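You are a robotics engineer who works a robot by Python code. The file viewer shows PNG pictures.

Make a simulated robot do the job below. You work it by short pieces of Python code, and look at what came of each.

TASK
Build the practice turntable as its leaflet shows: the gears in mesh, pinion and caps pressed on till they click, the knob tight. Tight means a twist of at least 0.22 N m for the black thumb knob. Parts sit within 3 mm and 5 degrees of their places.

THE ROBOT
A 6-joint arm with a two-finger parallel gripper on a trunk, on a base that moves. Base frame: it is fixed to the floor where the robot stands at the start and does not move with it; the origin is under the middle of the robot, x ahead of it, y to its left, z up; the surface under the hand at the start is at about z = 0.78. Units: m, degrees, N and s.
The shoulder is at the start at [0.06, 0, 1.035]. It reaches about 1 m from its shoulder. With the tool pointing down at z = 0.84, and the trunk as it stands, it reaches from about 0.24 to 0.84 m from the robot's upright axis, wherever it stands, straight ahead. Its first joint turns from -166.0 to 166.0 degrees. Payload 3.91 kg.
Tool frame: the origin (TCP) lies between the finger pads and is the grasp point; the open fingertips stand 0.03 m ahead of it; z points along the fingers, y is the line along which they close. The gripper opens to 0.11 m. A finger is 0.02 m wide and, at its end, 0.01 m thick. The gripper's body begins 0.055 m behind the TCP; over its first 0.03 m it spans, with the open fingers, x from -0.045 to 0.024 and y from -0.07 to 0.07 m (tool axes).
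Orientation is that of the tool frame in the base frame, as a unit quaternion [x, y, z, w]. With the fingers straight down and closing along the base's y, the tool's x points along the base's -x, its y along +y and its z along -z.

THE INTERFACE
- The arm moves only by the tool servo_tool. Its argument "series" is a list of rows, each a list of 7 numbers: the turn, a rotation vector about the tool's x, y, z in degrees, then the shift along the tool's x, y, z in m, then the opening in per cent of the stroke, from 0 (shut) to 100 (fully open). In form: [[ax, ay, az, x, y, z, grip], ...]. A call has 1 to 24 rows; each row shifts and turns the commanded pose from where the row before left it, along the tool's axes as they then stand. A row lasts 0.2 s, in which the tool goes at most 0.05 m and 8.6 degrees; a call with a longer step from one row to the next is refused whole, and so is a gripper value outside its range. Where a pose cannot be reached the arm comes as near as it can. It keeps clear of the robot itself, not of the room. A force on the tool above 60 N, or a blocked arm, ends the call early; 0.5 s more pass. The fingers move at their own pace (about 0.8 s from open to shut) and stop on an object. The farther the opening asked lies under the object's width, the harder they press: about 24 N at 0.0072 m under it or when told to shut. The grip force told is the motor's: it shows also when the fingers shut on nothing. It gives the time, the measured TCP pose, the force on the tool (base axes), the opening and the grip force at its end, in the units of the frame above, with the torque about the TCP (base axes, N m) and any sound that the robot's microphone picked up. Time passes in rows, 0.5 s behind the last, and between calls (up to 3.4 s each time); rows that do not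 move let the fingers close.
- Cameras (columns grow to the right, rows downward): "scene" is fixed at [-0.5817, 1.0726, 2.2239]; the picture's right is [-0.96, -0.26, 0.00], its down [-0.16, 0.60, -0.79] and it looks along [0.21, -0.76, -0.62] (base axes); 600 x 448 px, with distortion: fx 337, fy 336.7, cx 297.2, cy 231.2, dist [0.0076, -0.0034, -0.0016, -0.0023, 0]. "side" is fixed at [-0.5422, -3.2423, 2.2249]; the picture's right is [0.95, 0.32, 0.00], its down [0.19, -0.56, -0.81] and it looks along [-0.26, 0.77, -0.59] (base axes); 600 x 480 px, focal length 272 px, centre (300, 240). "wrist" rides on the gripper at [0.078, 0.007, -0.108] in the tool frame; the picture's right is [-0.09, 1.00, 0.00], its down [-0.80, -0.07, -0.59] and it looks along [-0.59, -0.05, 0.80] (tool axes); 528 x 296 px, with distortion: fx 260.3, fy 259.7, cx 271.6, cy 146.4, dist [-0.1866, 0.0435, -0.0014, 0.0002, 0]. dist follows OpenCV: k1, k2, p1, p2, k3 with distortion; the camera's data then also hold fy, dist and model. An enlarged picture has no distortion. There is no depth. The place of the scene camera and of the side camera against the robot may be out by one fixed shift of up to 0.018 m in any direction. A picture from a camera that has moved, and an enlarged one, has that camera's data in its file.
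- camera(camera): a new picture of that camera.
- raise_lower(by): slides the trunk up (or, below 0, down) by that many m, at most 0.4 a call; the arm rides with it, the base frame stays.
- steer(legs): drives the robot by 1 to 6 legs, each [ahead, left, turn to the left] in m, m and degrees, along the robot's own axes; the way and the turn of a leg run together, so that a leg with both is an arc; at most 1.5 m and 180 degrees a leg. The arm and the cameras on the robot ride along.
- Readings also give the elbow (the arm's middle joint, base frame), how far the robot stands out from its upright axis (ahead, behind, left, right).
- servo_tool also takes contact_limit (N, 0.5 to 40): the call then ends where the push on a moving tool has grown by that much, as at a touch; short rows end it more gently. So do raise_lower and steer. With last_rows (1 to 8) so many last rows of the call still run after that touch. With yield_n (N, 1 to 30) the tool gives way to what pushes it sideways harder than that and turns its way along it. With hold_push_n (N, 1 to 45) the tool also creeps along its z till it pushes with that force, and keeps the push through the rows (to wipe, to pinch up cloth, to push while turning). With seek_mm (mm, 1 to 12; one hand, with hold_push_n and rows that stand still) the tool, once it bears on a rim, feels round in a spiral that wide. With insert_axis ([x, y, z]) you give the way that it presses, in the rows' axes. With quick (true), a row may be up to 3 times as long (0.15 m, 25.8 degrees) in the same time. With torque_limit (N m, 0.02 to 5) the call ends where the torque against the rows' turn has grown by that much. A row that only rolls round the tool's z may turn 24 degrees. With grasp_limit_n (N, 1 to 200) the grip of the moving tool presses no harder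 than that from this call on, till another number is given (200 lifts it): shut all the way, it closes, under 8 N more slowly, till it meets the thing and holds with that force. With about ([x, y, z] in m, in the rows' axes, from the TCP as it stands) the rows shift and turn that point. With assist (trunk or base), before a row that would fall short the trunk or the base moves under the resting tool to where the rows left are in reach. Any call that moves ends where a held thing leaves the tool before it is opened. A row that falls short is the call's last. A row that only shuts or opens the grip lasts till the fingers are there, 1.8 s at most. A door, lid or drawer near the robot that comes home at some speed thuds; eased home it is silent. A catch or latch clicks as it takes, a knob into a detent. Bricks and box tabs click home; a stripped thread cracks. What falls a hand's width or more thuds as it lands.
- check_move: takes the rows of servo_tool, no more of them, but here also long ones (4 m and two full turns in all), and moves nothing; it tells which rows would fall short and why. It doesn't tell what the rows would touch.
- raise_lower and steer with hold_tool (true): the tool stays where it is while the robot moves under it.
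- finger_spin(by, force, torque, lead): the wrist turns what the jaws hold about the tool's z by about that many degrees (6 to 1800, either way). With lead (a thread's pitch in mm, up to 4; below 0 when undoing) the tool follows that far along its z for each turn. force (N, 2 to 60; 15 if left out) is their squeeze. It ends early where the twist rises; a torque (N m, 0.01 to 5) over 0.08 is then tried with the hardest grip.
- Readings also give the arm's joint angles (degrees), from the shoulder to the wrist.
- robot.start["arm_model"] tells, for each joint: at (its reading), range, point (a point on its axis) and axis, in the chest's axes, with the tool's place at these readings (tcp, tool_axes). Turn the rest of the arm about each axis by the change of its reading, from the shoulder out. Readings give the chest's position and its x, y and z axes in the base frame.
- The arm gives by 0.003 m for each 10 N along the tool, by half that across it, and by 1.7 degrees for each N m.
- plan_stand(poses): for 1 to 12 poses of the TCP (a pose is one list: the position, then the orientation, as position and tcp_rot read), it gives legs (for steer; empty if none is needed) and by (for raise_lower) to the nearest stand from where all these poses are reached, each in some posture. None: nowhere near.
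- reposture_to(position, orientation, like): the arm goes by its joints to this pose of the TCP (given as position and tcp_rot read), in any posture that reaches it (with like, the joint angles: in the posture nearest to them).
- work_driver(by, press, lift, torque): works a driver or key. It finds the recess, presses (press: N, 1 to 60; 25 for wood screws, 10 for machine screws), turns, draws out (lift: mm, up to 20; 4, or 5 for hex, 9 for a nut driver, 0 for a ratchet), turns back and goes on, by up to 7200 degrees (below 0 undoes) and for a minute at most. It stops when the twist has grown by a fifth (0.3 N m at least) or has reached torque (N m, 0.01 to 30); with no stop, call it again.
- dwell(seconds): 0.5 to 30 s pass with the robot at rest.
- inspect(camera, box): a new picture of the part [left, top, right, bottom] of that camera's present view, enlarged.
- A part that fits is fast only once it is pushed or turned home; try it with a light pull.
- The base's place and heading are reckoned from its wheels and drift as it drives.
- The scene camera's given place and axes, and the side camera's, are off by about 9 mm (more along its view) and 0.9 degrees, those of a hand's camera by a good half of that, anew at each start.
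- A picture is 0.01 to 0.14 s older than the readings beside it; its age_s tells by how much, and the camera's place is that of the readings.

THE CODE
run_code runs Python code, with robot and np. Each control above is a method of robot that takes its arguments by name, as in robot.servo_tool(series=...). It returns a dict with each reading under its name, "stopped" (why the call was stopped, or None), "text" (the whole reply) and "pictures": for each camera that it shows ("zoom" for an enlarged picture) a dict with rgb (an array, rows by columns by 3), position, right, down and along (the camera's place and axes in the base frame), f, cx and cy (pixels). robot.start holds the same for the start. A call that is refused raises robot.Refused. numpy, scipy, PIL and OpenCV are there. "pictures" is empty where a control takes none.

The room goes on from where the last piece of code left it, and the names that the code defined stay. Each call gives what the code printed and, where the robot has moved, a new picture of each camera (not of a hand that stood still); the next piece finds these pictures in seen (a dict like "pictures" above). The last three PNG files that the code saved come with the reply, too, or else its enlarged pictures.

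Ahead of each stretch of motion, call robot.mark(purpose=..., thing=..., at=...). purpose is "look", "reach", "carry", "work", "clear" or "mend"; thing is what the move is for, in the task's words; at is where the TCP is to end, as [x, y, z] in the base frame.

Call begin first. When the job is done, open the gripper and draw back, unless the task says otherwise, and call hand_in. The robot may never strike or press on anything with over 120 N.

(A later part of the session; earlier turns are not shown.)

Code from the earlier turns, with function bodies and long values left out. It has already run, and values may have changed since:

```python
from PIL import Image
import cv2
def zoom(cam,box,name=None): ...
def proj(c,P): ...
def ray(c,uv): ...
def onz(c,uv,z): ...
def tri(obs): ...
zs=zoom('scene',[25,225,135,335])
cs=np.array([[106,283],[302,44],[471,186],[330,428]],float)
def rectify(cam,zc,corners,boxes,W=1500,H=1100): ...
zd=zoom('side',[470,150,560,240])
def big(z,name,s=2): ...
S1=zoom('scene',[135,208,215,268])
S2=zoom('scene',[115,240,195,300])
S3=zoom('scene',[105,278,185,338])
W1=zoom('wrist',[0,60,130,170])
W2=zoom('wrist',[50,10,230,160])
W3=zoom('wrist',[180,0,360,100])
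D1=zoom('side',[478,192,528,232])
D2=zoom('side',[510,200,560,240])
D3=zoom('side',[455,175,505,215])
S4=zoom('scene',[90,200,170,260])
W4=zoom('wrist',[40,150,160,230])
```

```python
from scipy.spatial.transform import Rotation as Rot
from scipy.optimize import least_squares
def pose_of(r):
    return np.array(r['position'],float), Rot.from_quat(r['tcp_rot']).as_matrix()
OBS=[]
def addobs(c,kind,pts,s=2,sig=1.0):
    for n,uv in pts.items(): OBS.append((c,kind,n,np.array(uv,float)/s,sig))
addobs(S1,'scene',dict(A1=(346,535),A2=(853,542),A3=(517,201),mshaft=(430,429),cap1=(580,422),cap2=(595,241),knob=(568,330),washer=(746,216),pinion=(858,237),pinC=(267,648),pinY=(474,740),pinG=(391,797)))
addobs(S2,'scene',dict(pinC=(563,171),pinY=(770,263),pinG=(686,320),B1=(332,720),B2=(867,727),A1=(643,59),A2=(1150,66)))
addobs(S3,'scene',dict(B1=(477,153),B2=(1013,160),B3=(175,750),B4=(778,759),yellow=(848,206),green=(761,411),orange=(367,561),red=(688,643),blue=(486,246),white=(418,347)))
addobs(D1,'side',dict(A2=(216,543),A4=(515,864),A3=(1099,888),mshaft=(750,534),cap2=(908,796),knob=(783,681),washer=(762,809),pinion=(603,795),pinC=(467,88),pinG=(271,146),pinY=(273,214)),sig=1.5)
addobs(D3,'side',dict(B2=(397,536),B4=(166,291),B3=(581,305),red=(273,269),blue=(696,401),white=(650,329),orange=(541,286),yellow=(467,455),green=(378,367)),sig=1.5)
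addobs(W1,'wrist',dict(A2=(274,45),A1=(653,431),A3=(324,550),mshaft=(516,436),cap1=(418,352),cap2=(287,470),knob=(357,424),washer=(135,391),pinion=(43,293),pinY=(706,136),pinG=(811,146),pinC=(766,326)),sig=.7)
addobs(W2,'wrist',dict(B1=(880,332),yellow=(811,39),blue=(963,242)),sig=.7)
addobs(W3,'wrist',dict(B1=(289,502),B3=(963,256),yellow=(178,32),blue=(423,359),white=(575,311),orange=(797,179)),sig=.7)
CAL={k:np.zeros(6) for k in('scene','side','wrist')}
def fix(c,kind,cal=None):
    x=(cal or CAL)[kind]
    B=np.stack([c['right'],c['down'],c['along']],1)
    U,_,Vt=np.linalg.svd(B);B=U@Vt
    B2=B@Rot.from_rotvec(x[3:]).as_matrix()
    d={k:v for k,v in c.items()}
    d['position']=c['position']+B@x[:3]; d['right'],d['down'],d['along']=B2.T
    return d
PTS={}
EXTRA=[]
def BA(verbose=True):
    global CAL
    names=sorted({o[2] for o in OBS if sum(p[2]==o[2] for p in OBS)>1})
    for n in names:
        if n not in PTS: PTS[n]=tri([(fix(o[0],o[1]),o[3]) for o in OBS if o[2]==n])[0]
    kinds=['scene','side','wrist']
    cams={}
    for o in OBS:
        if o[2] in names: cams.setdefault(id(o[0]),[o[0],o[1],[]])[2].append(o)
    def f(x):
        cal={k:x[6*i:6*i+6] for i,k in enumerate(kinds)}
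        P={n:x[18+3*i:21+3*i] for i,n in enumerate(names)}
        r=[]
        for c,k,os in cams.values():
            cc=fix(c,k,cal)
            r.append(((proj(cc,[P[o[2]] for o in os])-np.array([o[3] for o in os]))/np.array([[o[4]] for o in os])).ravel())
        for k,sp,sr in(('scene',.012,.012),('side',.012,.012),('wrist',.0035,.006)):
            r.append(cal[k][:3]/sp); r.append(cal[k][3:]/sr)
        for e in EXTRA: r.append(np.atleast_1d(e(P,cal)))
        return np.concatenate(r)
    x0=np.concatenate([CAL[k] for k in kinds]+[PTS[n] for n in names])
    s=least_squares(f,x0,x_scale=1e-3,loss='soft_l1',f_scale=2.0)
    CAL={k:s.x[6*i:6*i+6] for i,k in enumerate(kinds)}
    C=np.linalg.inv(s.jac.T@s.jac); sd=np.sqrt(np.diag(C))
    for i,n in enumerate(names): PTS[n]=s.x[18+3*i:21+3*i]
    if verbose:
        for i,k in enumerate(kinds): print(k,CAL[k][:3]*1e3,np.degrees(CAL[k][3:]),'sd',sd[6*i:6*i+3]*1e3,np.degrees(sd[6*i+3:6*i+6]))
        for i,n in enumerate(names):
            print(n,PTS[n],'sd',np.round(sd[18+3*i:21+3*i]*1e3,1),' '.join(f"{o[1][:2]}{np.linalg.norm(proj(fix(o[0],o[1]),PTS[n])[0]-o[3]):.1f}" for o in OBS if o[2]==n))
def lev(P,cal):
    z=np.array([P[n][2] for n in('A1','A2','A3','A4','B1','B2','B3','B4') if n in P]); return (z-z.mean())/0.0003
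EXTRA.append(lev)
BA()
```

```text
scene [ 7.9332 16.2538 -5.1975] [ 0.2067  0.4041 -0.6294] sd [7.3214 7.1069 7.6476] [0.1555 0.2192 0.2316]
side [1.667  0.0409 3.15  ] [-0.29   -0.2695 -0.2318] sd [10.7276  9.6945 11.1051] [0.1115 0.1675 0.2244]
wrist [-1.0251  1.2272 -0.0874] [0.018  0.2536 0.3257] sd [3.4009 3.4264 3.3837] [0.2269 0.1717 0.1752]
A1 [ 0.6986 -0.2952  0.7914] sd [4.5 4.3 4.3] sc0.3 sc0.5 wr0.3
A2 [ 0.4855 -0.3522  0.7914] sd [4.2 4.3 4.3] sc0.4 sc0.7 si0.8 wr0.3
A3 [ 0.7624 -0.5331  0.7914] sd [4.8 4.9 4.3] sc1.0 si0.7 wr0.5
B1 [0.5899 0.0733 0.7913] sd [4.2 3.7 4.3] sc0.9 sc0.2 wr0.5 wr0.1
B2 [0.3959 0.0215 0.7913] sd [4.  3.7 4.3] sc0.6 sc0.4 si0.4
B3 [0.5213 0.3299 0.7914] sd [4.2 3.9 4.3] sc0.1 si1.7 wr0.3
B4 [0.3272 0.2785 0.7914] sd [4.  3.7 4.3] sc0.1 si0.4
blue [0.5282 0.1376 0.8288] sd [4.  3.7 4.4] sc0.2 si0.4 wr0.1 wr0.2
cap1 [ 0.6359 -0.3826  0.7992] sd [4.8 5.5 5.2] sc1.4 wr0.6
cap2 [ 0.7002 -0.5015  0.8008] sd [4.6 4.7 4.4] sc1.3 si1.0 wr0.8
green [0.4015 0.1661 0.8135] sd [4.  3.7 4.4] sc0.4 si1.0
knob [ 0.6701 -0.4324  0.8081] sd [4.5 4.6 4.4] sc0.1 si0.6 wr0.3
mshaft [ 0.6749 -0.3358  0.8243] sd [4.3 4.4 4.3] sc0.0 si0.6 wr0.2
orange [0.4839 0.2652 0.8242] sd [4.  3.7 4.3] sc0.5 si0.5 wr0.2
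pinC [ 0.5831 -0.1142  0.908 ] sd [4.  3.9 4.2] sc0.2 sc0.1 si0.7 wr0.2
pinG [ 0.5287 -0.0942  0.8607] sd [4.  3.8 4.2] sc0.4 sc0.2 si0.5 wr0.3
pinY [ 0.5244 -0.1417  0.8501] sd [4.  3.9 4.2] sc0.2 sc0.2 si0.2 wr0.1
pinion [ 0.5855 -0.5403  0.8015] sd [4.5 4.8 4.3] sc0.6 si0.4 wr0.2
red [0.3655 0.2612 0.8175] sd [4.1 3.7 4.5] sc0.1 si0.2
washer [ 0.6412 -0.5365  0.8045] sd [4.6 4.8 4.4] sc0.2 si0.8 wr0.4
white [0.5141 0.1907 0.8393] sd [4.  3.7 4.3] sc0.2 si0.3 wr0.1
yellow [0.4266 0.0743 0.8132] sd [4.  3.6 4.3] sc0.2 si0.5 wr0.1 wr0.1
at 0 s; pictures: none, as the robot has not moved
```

```python
def ortho(c,kind,ctr,size,z,px=800,yaw=0):
    cc=fix(c,kind)
    g=(np.arange(px)+.5)/px-.5
    U,V=np.meshgrid(g*size,g*size)
    a=np.radians(yaw); eu=np.array([np.cos(a),np.sin(a)]); ev=np.array([-np.sin(a),np.cos(a)])
    XY=np.array(ctr[:2])-V[...,None]*eu-U[...,None]*ev   # up = +x, left = +y
    P=np.concatenate([XY,np.full((px,px,1),z)],-1).reshape(-1,3)
    uv=(proj(cc,P)-0.5).reshape(px,px,2).astype(np.float32)
    return cv2.remap(c['rgb'],uv[...,0],uv[...,1],cv2.INTER_CUBIC)
sc=fix(S2,'scene')
print('ring',onz(sc,np.array([[747,292]])/2,0.801))
print('pin bases',onz(sc,np.array([[631,382],[721,440],[799,362]])/2,0.795))
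for n,uv in (('pinC',(631,381)),('pinG',(721,440)),('pinY',(799,362))):
    zz=np.linspace(.78,.81,301); d=[np.linalg.norm(proj(sc,[*PTS[n][:2],z])[0]-np.array(uv)/2) for z in zz]; print(n,zz[np.argmin(d)],min(d))
print('table edge',onz(fix(S3,'scene'),np.array([[885,848],[1190,0]])/2,0.784))
for z in (.81,.82,.83): print('platter hub',onz(fix(D2,'side'),np.array([[703,474]])/2,z))
for a,b in zip(cs,np.array([[290,95],[413,177],[268,293],[169,203]],float)):
    print('leaflet',tri([(fix(zs,'scene'),a),(fix(zd,'side'),b)]))
big(S4,'a.png'); big(W4,'b.png')
F1=zoom('wrist',[130,90,230,190]);F2=zoom('wrist',[340,75,440,175])
Image.fromarray(np.concatenate([F1['rgb'],F2['rgb']],0)).resize((1056,1184),Image.BICUBIC).save('c.png')
print(robot.start['position'],robot.start['tcp_rot'])
```

```text
ring [[ 0.5639 -0.1679  0.801 ]]
pin bases [[ 0.5838 -0.1136  0.795 ]
 [ 0.5305 -0.0944  0.795 ]
 [ 0.5256 -0.1425  0.795 ]]
pinC 0.7956000000000001 1.017674472101731
pinG 0.7963 1.5944128972003189
pinY 0.7962 0.4579628742434332
table edge [[ 0.2782  0.2951  0.784 ]
 [ 0.3803 -0.0766  0.784 ]]
platter hub [[ 0.9376 -0.3312  0.81  ]]
platter hub [[ 0.9271 -0.3517  0.82  ]]
platter hub [[ 0.9167 -0.3723  0.83  ]]
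leaflet (array([0.7974, 0.4136, 1.0452]), [array([0.4, 0.3]), array([ 0.2, -0.1])])
leaflet (array([0.9057, 0.0065, 1.045 ]), [array([-0.3, -0.3]), array([-0.3,  0.2])])
leaflet (array([ 0.7589, -0.0278,  0.7846]), [array([0.4, 0.3]), array([ 0.4, -0.2])])
leaflet (array([0.6525, 0.3747, 0.7862]), [array([-0.6, -0.4]), array([-0.4,  0.2])])
[0.4624, 0.1813, 1.1933] [-0.001, 1.0, 0.0, 0.0]
at 0 s; pictures: a.png, b.png, c.png
```

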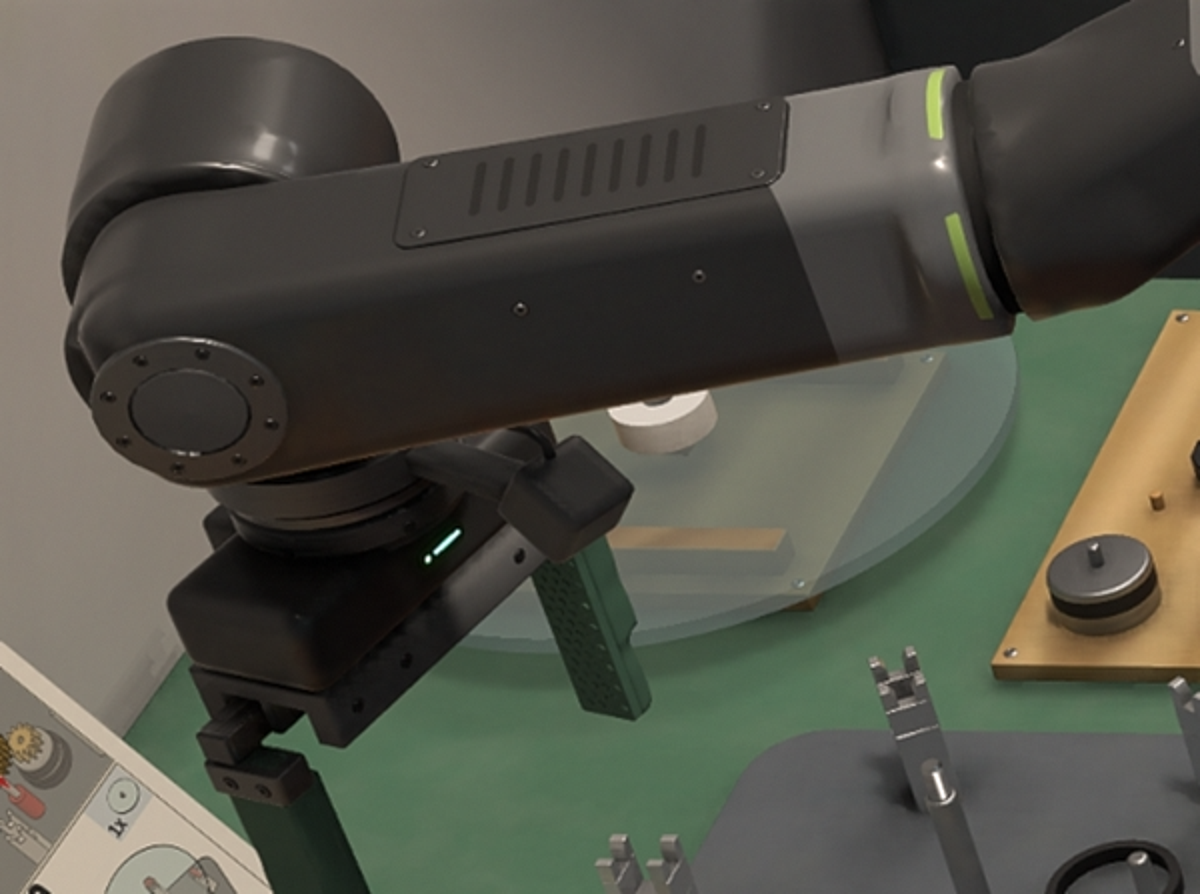

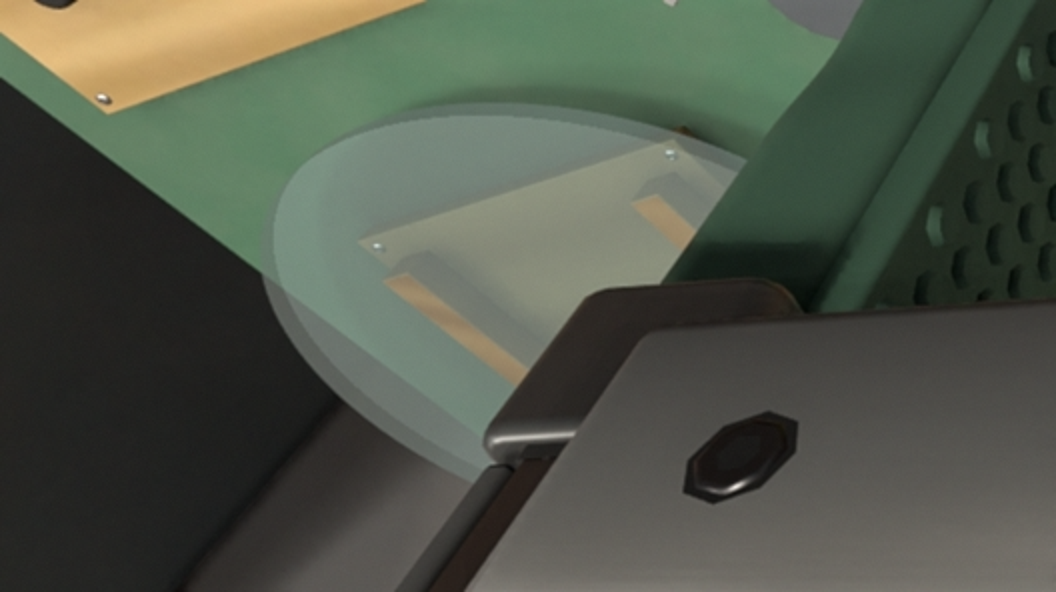

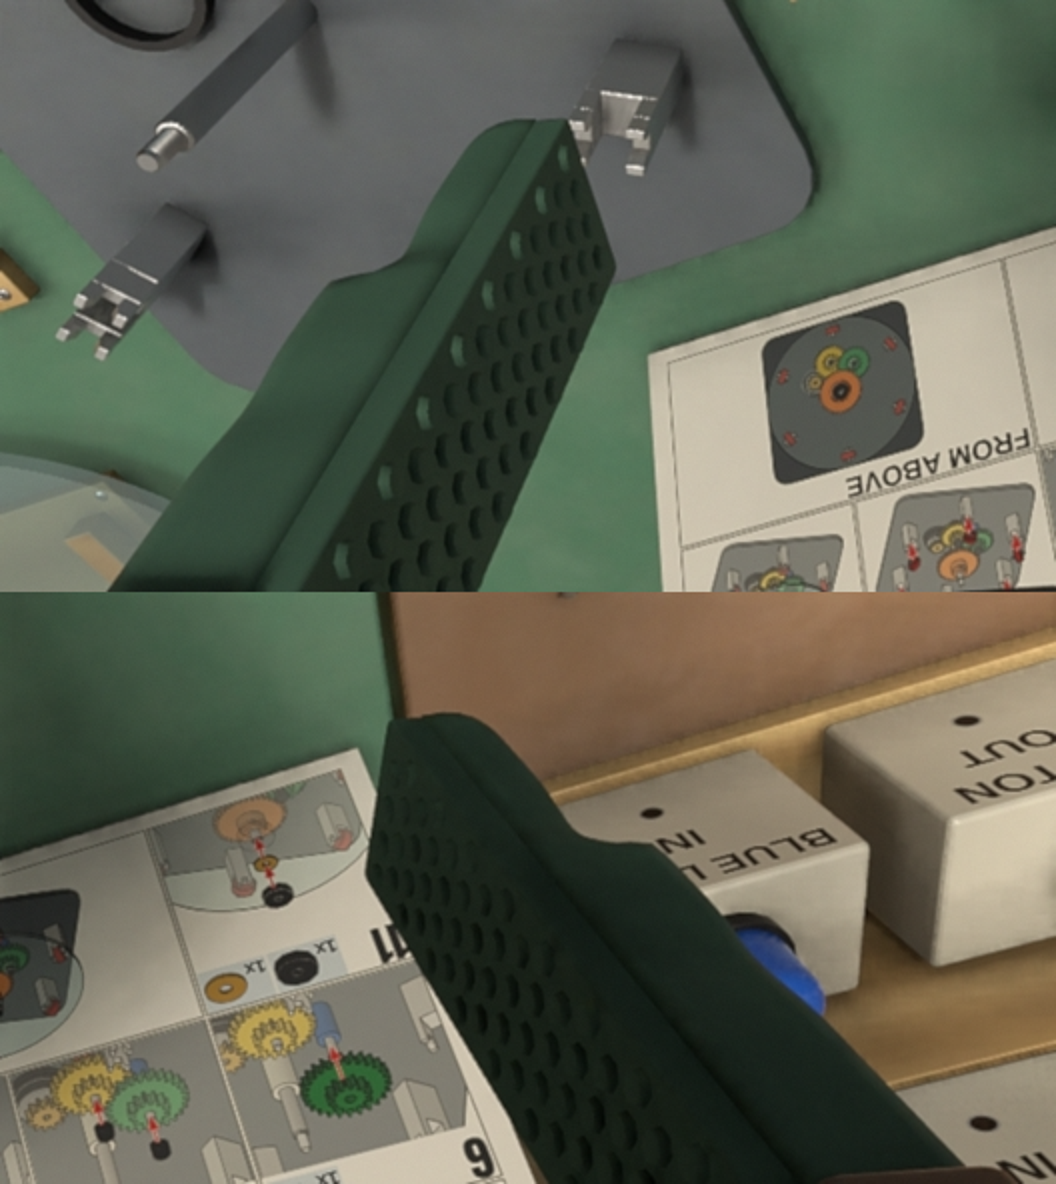

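```python
p0,R0=pose_of(robot.start)
for c,uv,y in((F1,(568,120),-.055),(F1,(616,271),-.055),(F2,(388,128),.055),(F2,(366,283),.055)):
    for cc in (c,fix(c,'wrist')):
        o=R0.T@(cc['position']-p0); d=R0.T@ray(cc,np.array(uv)/2)[0]
        print(uv,o+d*(0.03-o[2])/d[2],end=' | ')
    print()
print('hub',tri([(fix(D2,'side'),np.array([703,474])/2),(fix(S4,'scene'),np.array([658,397])/2)]))
def Rdown(yaw):
    return Rot.from_euler('z',yaw,degrees=True).as_matrix()@np.diag([-1.,1,-1])
def Q(yaw): return Rot.from_matrix(Rdown(yaw)).as_quat().tolist()
ps=[[.915,-.375,.85]+Q(0),[.915,-.375,.98]+Q(0),[.366,.261,.83]+Q(0),[.484,.265,.84]+Q(0),[.585,-.54,.82]+Q(0),[.7,-.5,.82]+Q(0),[.52,-.14,.84]+Q(0),[.427,.074,.84]+Q(0)]
print(robot.plan_stand(poses=ps)['text'])
```

```text
(568, 120) [ 0.0085 -0.0525  0.03  ] | (568, 120) [ 0.0075 -0.0529  0.03  ] | 
(616, 271) [-0.0111 -0.0527  0.03  ] | (616, 271) [-0.0122 -0.0532  0.03  ] | 
(388, 128) [0.0091 0.0592 0.03  ] | (388, 128) [0.0075 0.0594 0.03  ] | 
(366, 283) [-0.0101  0.0594  0.03  ] | (366, 283) [-0.0118  0.0596  0.03  ] | 
hub (array([ 0.9178, -0.3704,  0.8292]), [array([ 0.3, -0.1]), array([0.2, 0.1])])
legs: [[0.225, -0.375, 0.0]]
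by: 0.0
at 0 s; pictures: scene, wrist, side
```

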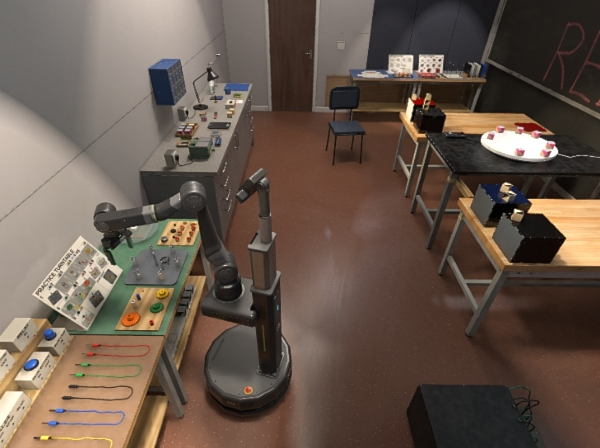

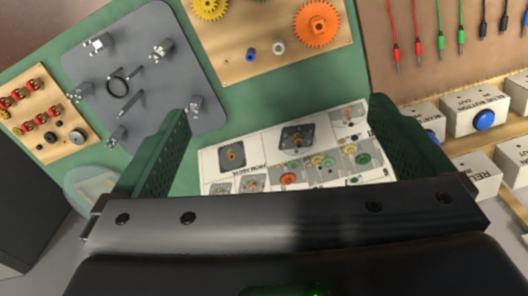

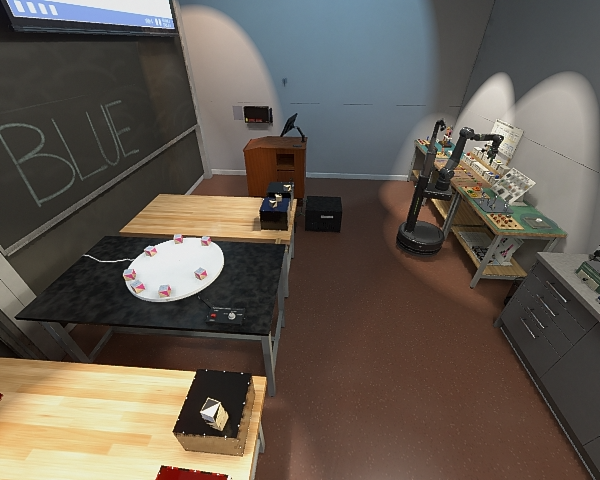

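```python
robot.mark(purpose='reach',thing='motor',at=[0.597,-0.159,1.193])
r=robot.steer(legs=[[0.135,-0.34,0]])
print(r['text']); LAST=r
```

```text
time_s: 2.5
position: [0.5963, -0.1581, 1.1932]
tcp_rot: [-0.002, 1.0, -0.001, 0.0]
force: [0.4, 0.3, 0.6]
wrist_torque: [-0.02, 0.03, -0.01]
opening: 0.1098
grip_force: 0.2
joint angles: [-32.7, 17.1, 0.0, 74.9, 0.0, 88.1, 32.7]
elbow: [0.2626, -0.297, 1.4639]
trunk travel left (down, up): [-0.45, 0.09]
robot x, y, heading: [0.1328, -0.3413, -0.1]
stands out: [0.512, 0.28, 0.285, 0.28]
chest position: [0.1351, -0.3408, 1.0348]
chest axes: [[1.0, 0.0019, -0.0004], [-0.0019, 1.0, -0.001], [0.0004, 0.001, 1.0]]
at 2 s; pictures: scene, wrist, side
```

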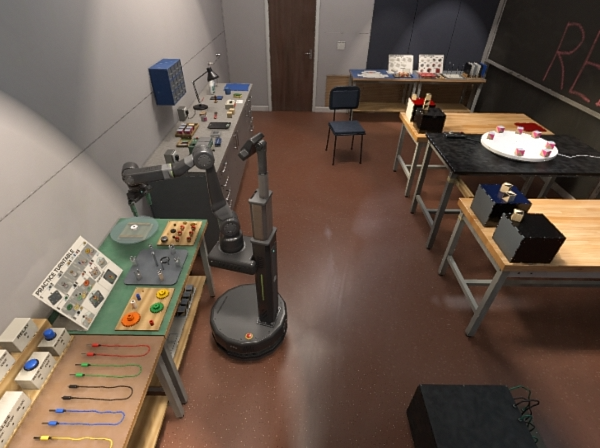

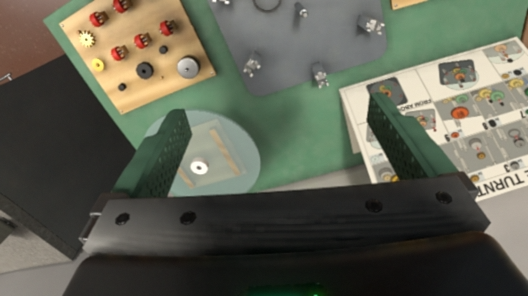

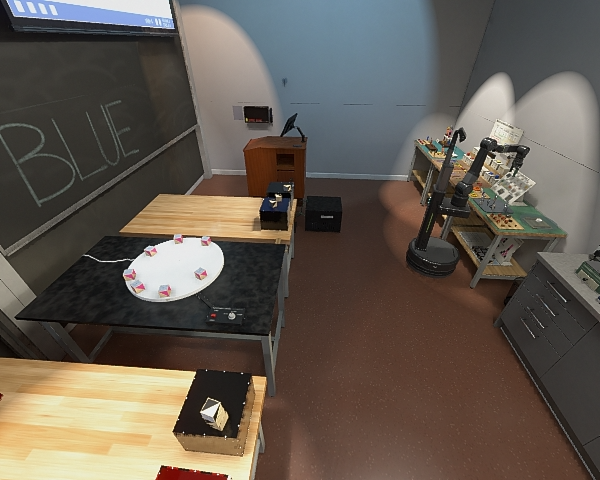

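```python
W5=zoom('wrist',[55,0,225,115]); big(W5,'a.png')
W6=zoom('wrist',[165,140,245,190]); big(W6,'b.png')
S5=zoom('scene',[100,205,170,255]); big(S5,'c.png')
W7=zoom('wrist',[215,0,405,100])
SC0=seen['scene']
print({k:v for k,v in W5.items() if k!='rgb'})
```

```text
{'position': array([ 0.5189, -0.1506,  1.3015]), 'right': array([ 0.0858,  0.9963, -0.0018]), 'down': array([ 0.8014, -0.068 ,  0.5942]), 'along': array([ 0.5919, -0.0524, -0.8043]), 'f': 525.5, 'cx': 578.4, 'cy': 360.2, 'age_s': 0.035}
at 2 s; pictures: a.png, b.png, c.png
```

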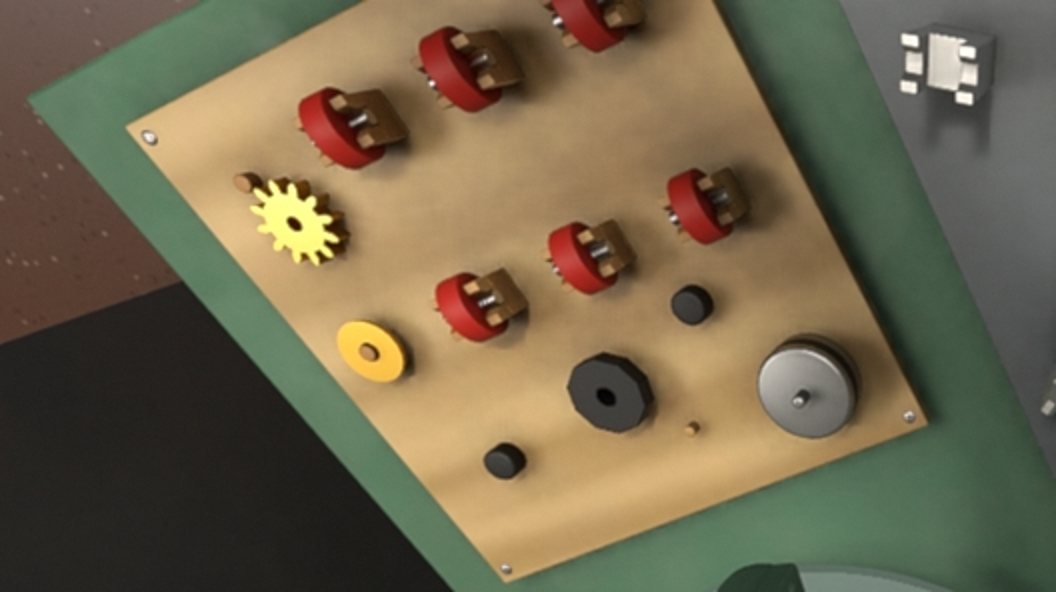

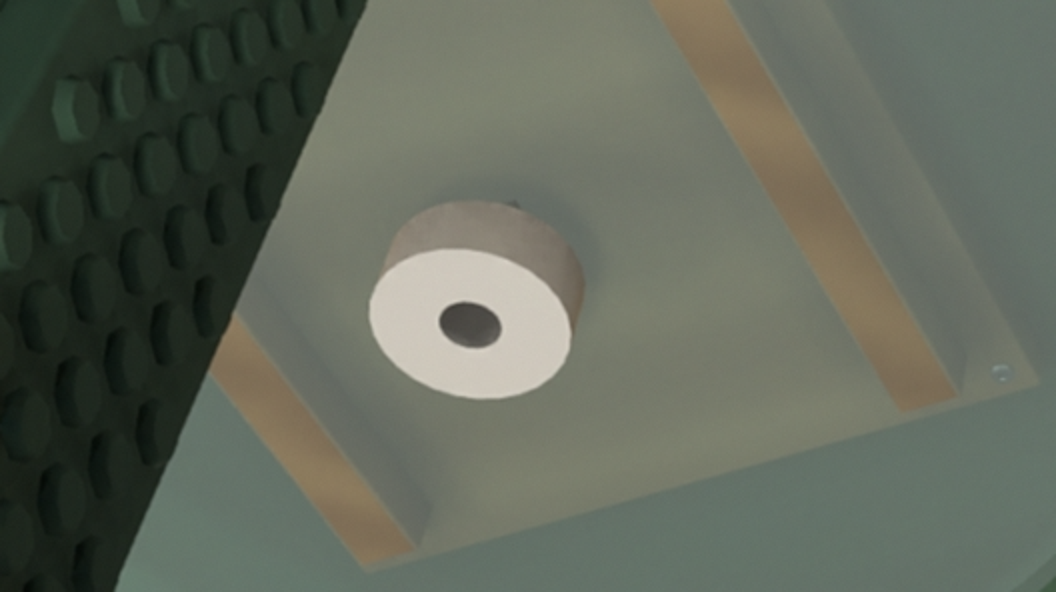

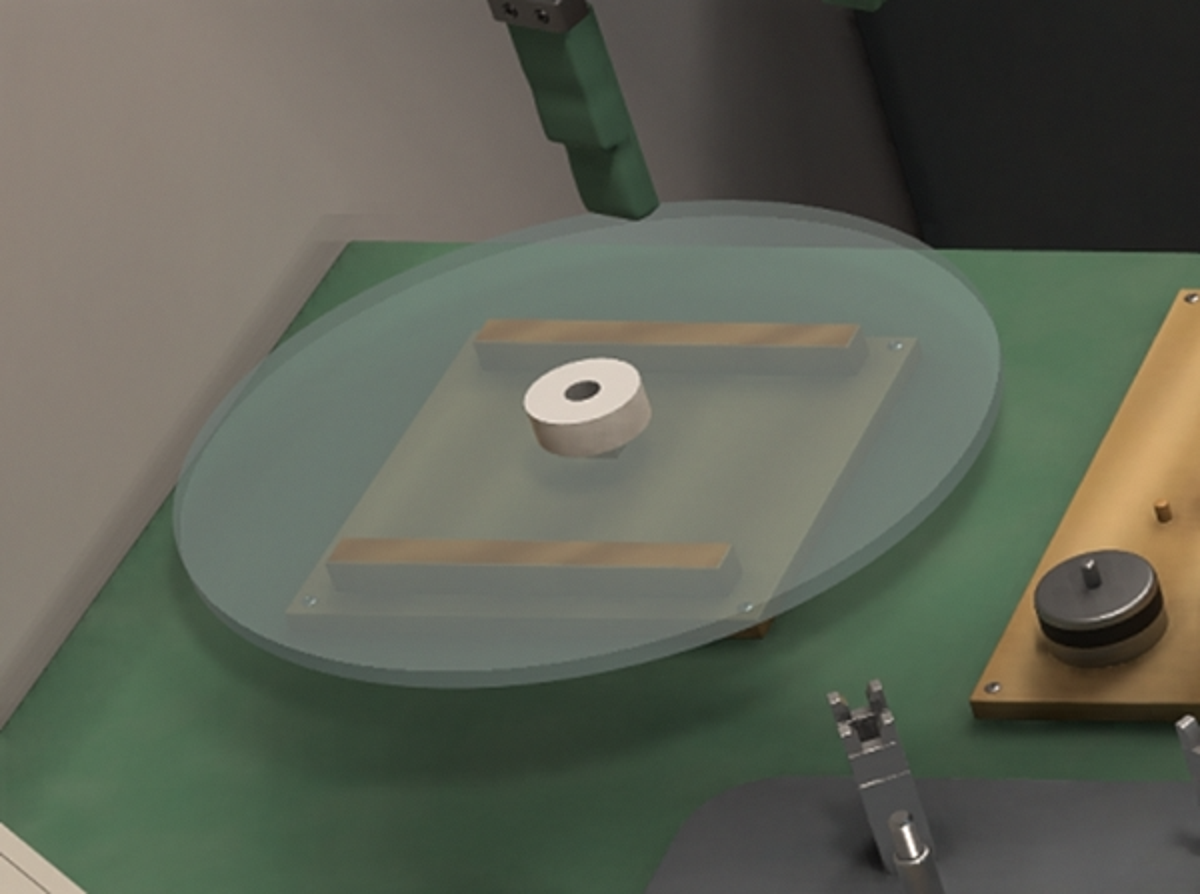

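```python
from scipy.sparse import lil_matrix
def basis(c):
    B=np.stack([c['right'],c['down'],c['along']],1);U,_,Vt=np.linalg.svd(B);return U@Vt
w0=robot.start['pictures']['wrist']; p1,R1=pose_of(LAST)
BM=Rot.from_matrix([R0.T@basis(w0),R1.T@basis(W5)]).mean().as_matrix()
TM=(R0.T@(w0['position']-p0)+R1.T@(W5['position']-p1))/2
print(BM,TM,R0.T@(w0['position']-p0))
def tool_of(c):
    R=basis(c)@BM.T; return c['position']-R@TM,R
def pkey(c): return tuple(np.round(c['position'],4))+tuple(np.round(c['along'],4))
POSE={}; PSIG={pkey(w0):np.array([.004,.004,.0007,.0015,.0015,.004])}
def fix(c,kind='wrist',cal=None,pose=None):
    x=(cal or CAL)[kind]; B=basis(c)
    B2=B@Rot.from_rotvec(x[3:]).as_matrix(); p=c['position']+B@x[:3]
    if kind=='wrist':
        e=(POSE if pose is None else pose).get(pkey(c))
        if e is not None:
            t=tool_of(c)[0]; E=Rot.from_rotvec(e[3:]).as_matrix(); p=t+e[:3]+E@(p-t); B2=E@B2
    d=dict(c); d['position']=p; d['right'],d['down'],d['along']=B2.T
    return d
def tcam(c,cal=None):
    "camera in tool frame"
    x=(cal or CAL)['wrist']; d=dict(c); d['position']=TM+BM@x[:3]; d['right'],d['down'],d['along']=(BM@Rot.from_rotvec(x[3:]).as_matrix()).T; return d
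FING=[(F1,(568,120),(.01,-.0549)),(F1,(616,271),(-.01,-.0549)),(F2,(388,128),(.01,.0549)),(F2,(366,283),(-.01,.0549))]
def fing(P,cal):
    r=[]
    for c,uv,xy in FING:
        cc=tcam(c,cal); d=ray(cc,np.array(uv)/2)[0]; q=cc['position']+d*(0.03-cc['position'][2])/d[2]; r.append(q[:2]-xy)
    r=np.array(r); m=r.mean(0)
    return np.r_[m/np.array([.0005,.0002]),((r-m)/.001).ravel()]
EXTRA=[lev,fing]
def BA(show=None):
    global CAL
    cnt={}
    for o in OBS: cnt[o[2]]=cnt.get(o[2],0)+1
    names=sorted(n for n in cnt if cnt[n]>1)
    for n in names:
        if n not in PTS: PTS[n]=tri([(fix(o[0],o[1]),o[3]) for o in OBS if o[2]==n])[0]
    kinds=['scene','side','wrist']; cams={}
    for o in OBS:
        if o[2] in names: cams.setdefault(id(o[0]),[o[0],o[1],[]])[2].append(o)
    pk=sorted({pkey(c) for c,k,_ in cams.values() if k=='wrist'}); n0=18+3*len(names)
    ds=np.array([.0003,.0003,.0003,.001,.001,.001])
    def f(x):
        cal={k:x[6*i:6*i+6] for i,k in enumerate(kinds)}
        P={n:x[18+3*i:21+3*i] for i,n in enumerate(names)}
        po={k:x[n0+6*i:n0+6*i+6] for i,k in enumerate(pk)}
        r=[]
        for c,k,os in cams.values():
            r.append(((proj(fix(c,k,cal,po),[P[o[2]] for o in os])-np.array([o[3] for o in os]))/np.array([[o[4]] for o in os])).ravel())
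        for k,sp,sr in(('scene',.012,.012),('side',.012,.012),('wrist',.0035,.006)):
            r.append(cal[k][:3]/sp); r.append(cal[k][3:]/sr)
        for k in pk: r.append(po[k]/PSIG.get(k,ds))
        for e in EXTRA: r.append(np.atleast_1d(e(P,cal)))
        return np.concatenate(r)
    x0=np.concatenate([CAL[k] for k in kinds]+[PTS[n] for n in names]+[POSE.get(k,np.zeros(6)) for k in pk])
    s=least_squares(f,x0,x_scale=1e-3,loss='soft_l1',f_scale=2.0,max_nfev=12)
    CAL={k:s.x[6*i:6*i+6] for i,k in enumerate(kinds)}
    sd=np.sqrt(np.diag(np.linalg.inv(s.jac.T@s.jac)))
    for i,n in enumerate(names): PTS[n]=s.x[18+3*i:21+3*i]
    for i,k in enumerate(pk): POSE[k]=s.x[n0+6*i:n0+6*i+6]
    print('wrist mount (tool mm)',BM@CAL['wrist'][:3]*1e3,np.degrees(CAL['wrist'][3:]),'sd',sd[12:15]*1e3,np.degrees(sd[15:18]),'cost',round(s.cost,1))
    for k in pk: print(' pose',k[:3],np.round(POSE[k][:3]*1e3,2),np.round(np.degrees(POSE[k][3:]),2))
    for i,n in enumerate(names):
        if show is None or n in show: print(n,PTS[n],'sd',np.round(sd[18+3*i:21+3*i]*1e3,1),' '.join(f"{o[1][:2]}{np.linalg.norm(proj(fix(o[0],o[1]),PTS[n])[0]-o[3]):.1f}" for o in OBS if o[2]==n))
addobs(W5,'wrist',dict(A4=(149,137),A1=(909,416),A3=(506,569),mshaft=(797,400),cap1=(688,306),cap2=(501,463),knob=(605,396),washer=(368,353),pinion=(294,224)),sig=.6)
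addobs(W6,'wrist',dict(hub=(470,325)),sig=1)
addobs(S5,'scene',dict(hub=(582,390),A1=(992,688),A4x=(1191,298),mshaft=(1089,565)))
addobs(D2,'side',dict(hub=(703,474)),sig=1.5)
BA()
big(W7,'a.png')
```

```text
[[-0.0895 -0.8009 -0.5921]
 [ 0.996  -0.0717 -0.0536]
 [ 0.0005 -0.5945  0.8041]] [ 0.0772  0.0074 -0.1082] [ 0.0771  0.0073 -0.108 ]
wrist mount (tool mm) [-0.5702 -4.5188  2.0593] [0.071  0.2038 0.3538] sd [0.5516 0.7147 1.3328] [0.2128 0.1759 0.1633] cost 15.5
 pose (np.float64(0.3853), np.float64(0.1884), np.float64(1.3013)) [-1.53  5.04 -0.04] [0.05 0.01 0.12]
 pose (np.float64(0.5189), np.float64(-0.1506), np.float64(1.3015)) [ 0.02 -0.03  0.02] [-0.01 -0.   -0.01]
A1 [ 0.6961 -0.292   0.789 ] sd [2.  1.3 2.5] sc0.4 sc0.3 wr0.4 wr0.1 sc0.6
A2 [ 0.4836 -0.3495  0.789 ] sd [1.8 1.7 2.5] sc0.4 sc0.7 si0.8 wr0.3
A3 [ 0.7601 -0.5295  0.789 ] sd [2.3 2.  2.5] sc1.1 si0.6 wr0.4 wr0.1
A4 [ 0.5468 -0.5867  0.789 ] sd [2.2 2.4 2.5] si0.4 wr0.1
B1 [0.5874 0.0754 0.789 ] sd [2.1 1.4 2.5] sc0.9 sc0.3 wr0.4 wr0.0
B2 [0.3936 0.0233 0.789 ] sd [1.9 1.7 2.5] sc0.6 sc0.4 si0.3
B3 [0.5186 0.3315 0.789 ] sd [2.4 2.1 2.5] sc0.1 si1.8 wr0.3
B4 [0.3248 0.2798 0.789 ] sd [2.3 2.2 2.5] sc0.1 si0.5
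blue [0.5258 0.1394 0.8264] sd [2.  1.6 2.6] sc0.2 si0.4 wr0.1 wr0.1
cap1 [ 0.6332 -0.3789  0.7974] sd [1.9 1.6 2.8] sc1.4 wr0.6 wr0.1
cap2 [ 0.6981 -0.4981  0.7984] sd [2.1 1.9 2.6] sc1.4 si1.2 wr0.9 wr0.1
green [0.3992 0.1677 0.8111] sd [2.2 2.  2.7] sc0.4 si1.0
hub [ 0.9156 -0.3664  0.8268] sd [2.5 1.7 2.7] wr0.4 sc0.5 si0.4
knob [ 0.6678 -0.429   0.8057] sd [2.  1.7 2.6] sc0.2 si1.0 wr0.2 wr0.2
mshaft [ 0.6726 -0.3328  0.8218] sd [1.8 1.4 2.5] sc0.2 si0.5 wr0.2 wr0.1 sc0.4
orange [0.4814 0.2668 0.8219] sd [2.2 1.9 2.5] sc0.5 si0.5 wr0.2
pinC [ 0.5808 -0.1117  0.9056] sd [1.7 1.3 2.3] sc0.2 sc0.1 si0.6 wr0.2
pinG [ 0.5264 -0.0919  0.8584] sd [1.7 1.3 2.5] sc0.4 sc0.2 si0.7 wr0.3
pinY [ 0.5222 -0.1394  0.8477] sd [1.7 1.4 2.5] sc0.1 sc0.2 si0.3 wr0.1
pinion [ 0.5837 -0.5372  0.7991] sd [2.1 2.1 2.6] sc0.6 si0.1 wr0.1 wr0.1
red [0.3631 0.2625 0.8151] sd [2.3 2.2 2.8] sc0.1 si0.2
washer [ 0.6391 -0.5327  0.8021] sd [2.1 2.  2.6] sc0.2 si0.8 wr0.4 wr0.3
white [0.5116 0.1925 0.837 ] sd [2.1 1.7 2.6] sc0.2 si0.4 wr0.1
yellow [0.4243 0.0761 0.8109] sd [1.9 1.5 2.6] sc0.3 si0.6 wr0.1 wr0.1
at 2 s; pictures: a.png
```

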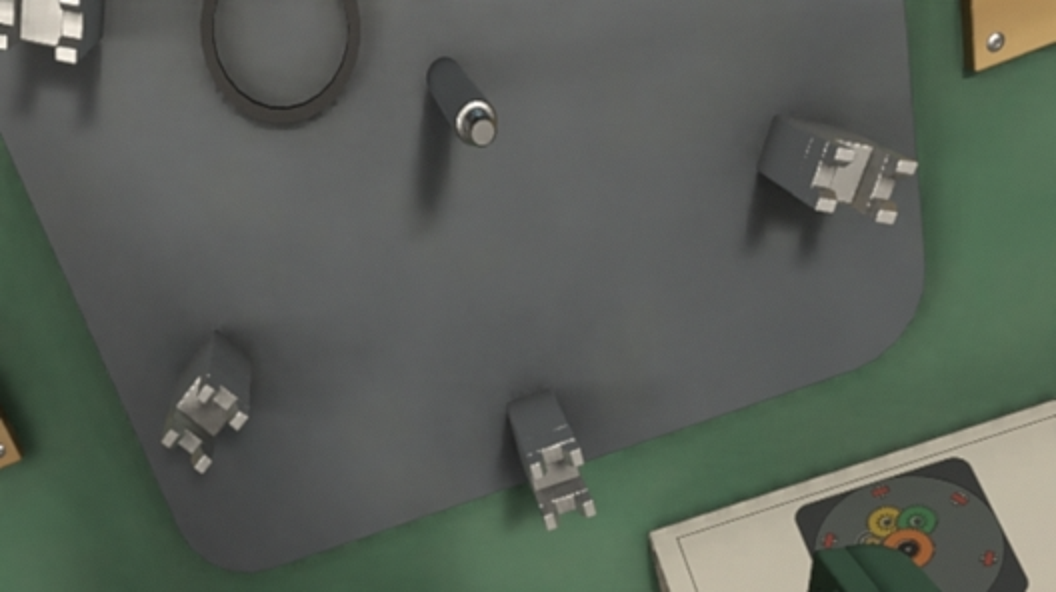

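```python
addobs(W7,'wrist',dict(pinC=(482,132),B1=(995,41)),sig=.6)
GRIP=100.0
def pct(w): return float(np.clip(w/0.11*100,0,100))
def cur(r=None):
    r=r or LAST
    if 'wrist' in r.get('pictures',{}): 
        R=tool_of(r['pictures']['wrist'])[1]
        if Rot.from_matrix(R.T@pose_of(r)[1]).magnitude()<0.004: return np.array(r['position'],float),R
    return pose_of(r)
def yaw_of(R): return np.degrees(np.arctan2(-R[1,0],-R[0,0]))
def tilt_of(R): return np.degrees(R[:2,2])
CMD=list(cur())
def rows_from(poses,grips,start):
    p,R=start; rows=[]
    for (q,S),g in zip(poses,grips):
        rows.append([*np.degrees(Rot.from_matrix(R.T@S).as_rotvec()),*(R.T@(q-p)),g]); p,R=q,S
    return [[float(v) for v in r] for r in rows]
def plan(way,yaw=None,grip=None,start=None,v=0.044,rad=0.03,turn=(0,1),gwin=(0,.5),yaw0=None,minrows=1):
    p,R=start or CMD
    pts=[np.array(p)]+[np.array(w,float) for w in way]
    dense=[pts[0]]
    for i in range(1,len(pts)-1):
        a,b,c=pts[i-1],pts[i],pts[i+1]; la,lc=np.linalg.norm(a-b),np.linalg.norm(c-b)
        ra=min(rad,la*(.5 if i>1 else .6)); rc=min(rad,lc*(.5 if i<len(pts)-2 else .6))
        s=b+(a-b)/la*ra; e=b+(c-b)/lc*rc
        for t in np.linspace(0,1,12): dense.append((1-t)**2*s+2*t*(1-t)*b+t*t*e)
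    dense.append(pts[-1]); dense=np.array(dense)
    L=np.r_[0,np.cumsum(np.linalg.norm(np.diff(dense,axis=0),axis=1))]
    y0=yaw_of(R)
    if yaw0 is not None: y0+=360*round((yaw0-y0)/360)
    y1=y0 if yaw is None else yaw
    E0=Rot.from_matrix(R@Rdown(y0).T).as_rotvec()
    g1=GRIP if grip is None else pct(grip)
    ss=np.linspace(0,1,600); dy=abs(y1-y0)
    rate=np.maximum(L[-1]/v+1e-6,np.where((ss>=turn[0])&(ss<=turn[1]),dy/(turn[1]-turn[0])/8.0,0))
    T=np.r_[0,np.cumsum((rate[1:]+rate[:-1])/2*np.diff(ss))]
    n=max(minrows,int(np.ceil(T[-1]))+(1 if T[-1]>1.2 else 0))
    w=np.ones(n)
    if n>2: w[0]=.6; w[-1]=.4
    tt=np.cumsum(w)/w.sum()*T[-1]; s=np.interp(tt,T,ss)
    poses=[];gr=[]
    for k in s:
        q=np.array([np.interp(k*L[-1],L,dense[:,j]) for j in range(3)]) if L[-1]>0 else dense[0]
        f=np.clip((k-turn[0])/(turn[1]-turn[0]),0,1)
        poses.append((q,Rot.from_rotvec(E0*(1-k)).as_matrix()@Rdown(y0+(y1-y0)*f)))
        gr.append(g1 if k>=gwin[0] else GRIP)
    return poses,gr
def report(r):
    p,R=cur(r)
    print(f"t={r['time_s']} pos={p} yaw={yaw_of(R):.2f} tilt={np.round(tilt_of(R),2)} meas-cmd={np.round((p-CMD[0])*1e3,1)} F={r['force']} T={r['wrist_torque']} open={r['opening']} gf={r['grip_force']} stopped={r['stopped']}")
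    for l in r['text'].split('\n'):
        if l.split(':')[0] not in('time_s','position','tcp_rot','force','wrist_torque','opening','grip_force','elbow','trunk travel left (down, up)','robot x, y, heading','stands out','chest position','chest axes'): print('   ',l)
def run(poses,gr,**kw):
    global LAST,CMD,GRIP
    rows=rows_from(poses,gr,CMD)
    for i in range(0,len(rows),24):
        r=robot.servo_tool(series=rows[i:i+24],**kw); LAST=r
        j=min(len(rows),i+24)-1
        CMD=[np.array(poses[j][0]),poses[j][1]]; GRIP=gr[j]
        report(r)
        if r['stopped'] or 'hold_push_n' in kw or 'yield_n' in kw: CMD=list(cur(r))
        if r['stopped']: break
    return r
def go(way,yaw=None,grip=None,kw={},**k): return run(*plan(way,yaw,grip,**k),**kw)
m=PTS['mshaft']
tgt=[m[0],m[1],0.885]
po,gr=plan([[m[0],m[1],0.96],tgt],-75,0.058,rad=.06,turn=(0,.85))
print(len(po),robot.check_move(series=rows_from(po,gr,CMD))['text'])
robot.mark(purpose='reach',thing='motor',at=[float(v) for v in tgt])
r=run(po,gr)
```

```text
12 every row is in reach
t=5.6 pos=[ 0.6726 -0.3324  0.8843] yaw=-74.89 tilt=[-0.21 -0.27] meas-cmd=[-0.   0.4 -0.7] F=[0.5, -0.1, 0.1] T=[-0.03, 0.0, -0.01] open=0.0578 gf=0.1 stopped=None
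    joint angles: [-9.0, 43.1, 0.0, 92.7, -0.2, 44.4, 84.2]
    joints allow a turn about the tool's z of: [80.0, -250.0]
at 6 s; pictures: scene, wrist, side
```

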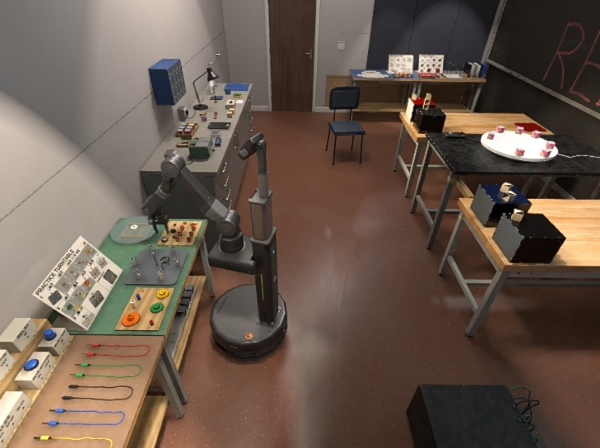

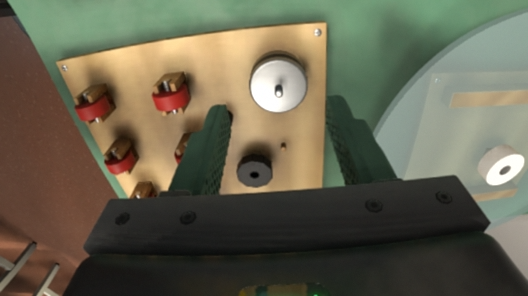

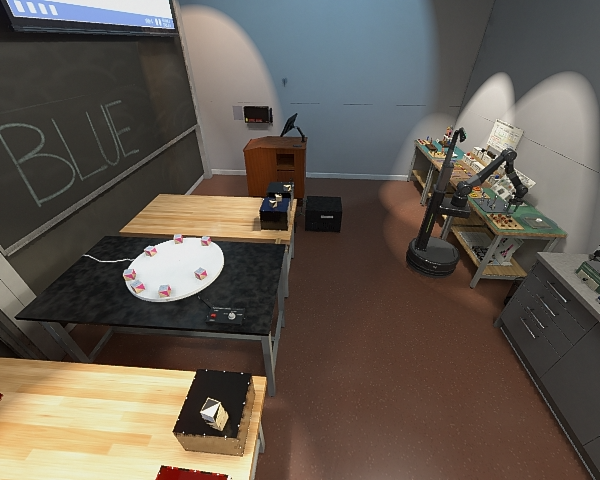

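```python
W8=zoom('wrist',[195,20,365,135]); big(W8,'a.png')
W9=zoom('wrist',[50,50,200,185]); big(W9,'b.png')
W10=zoom('wrist',[440,130,528,200]); big(W10,'c.png')
W11=zoom('wrist',[210,130,320,195])
```

```text
at 6 s; pictures: a.png, b.png, c.png
```

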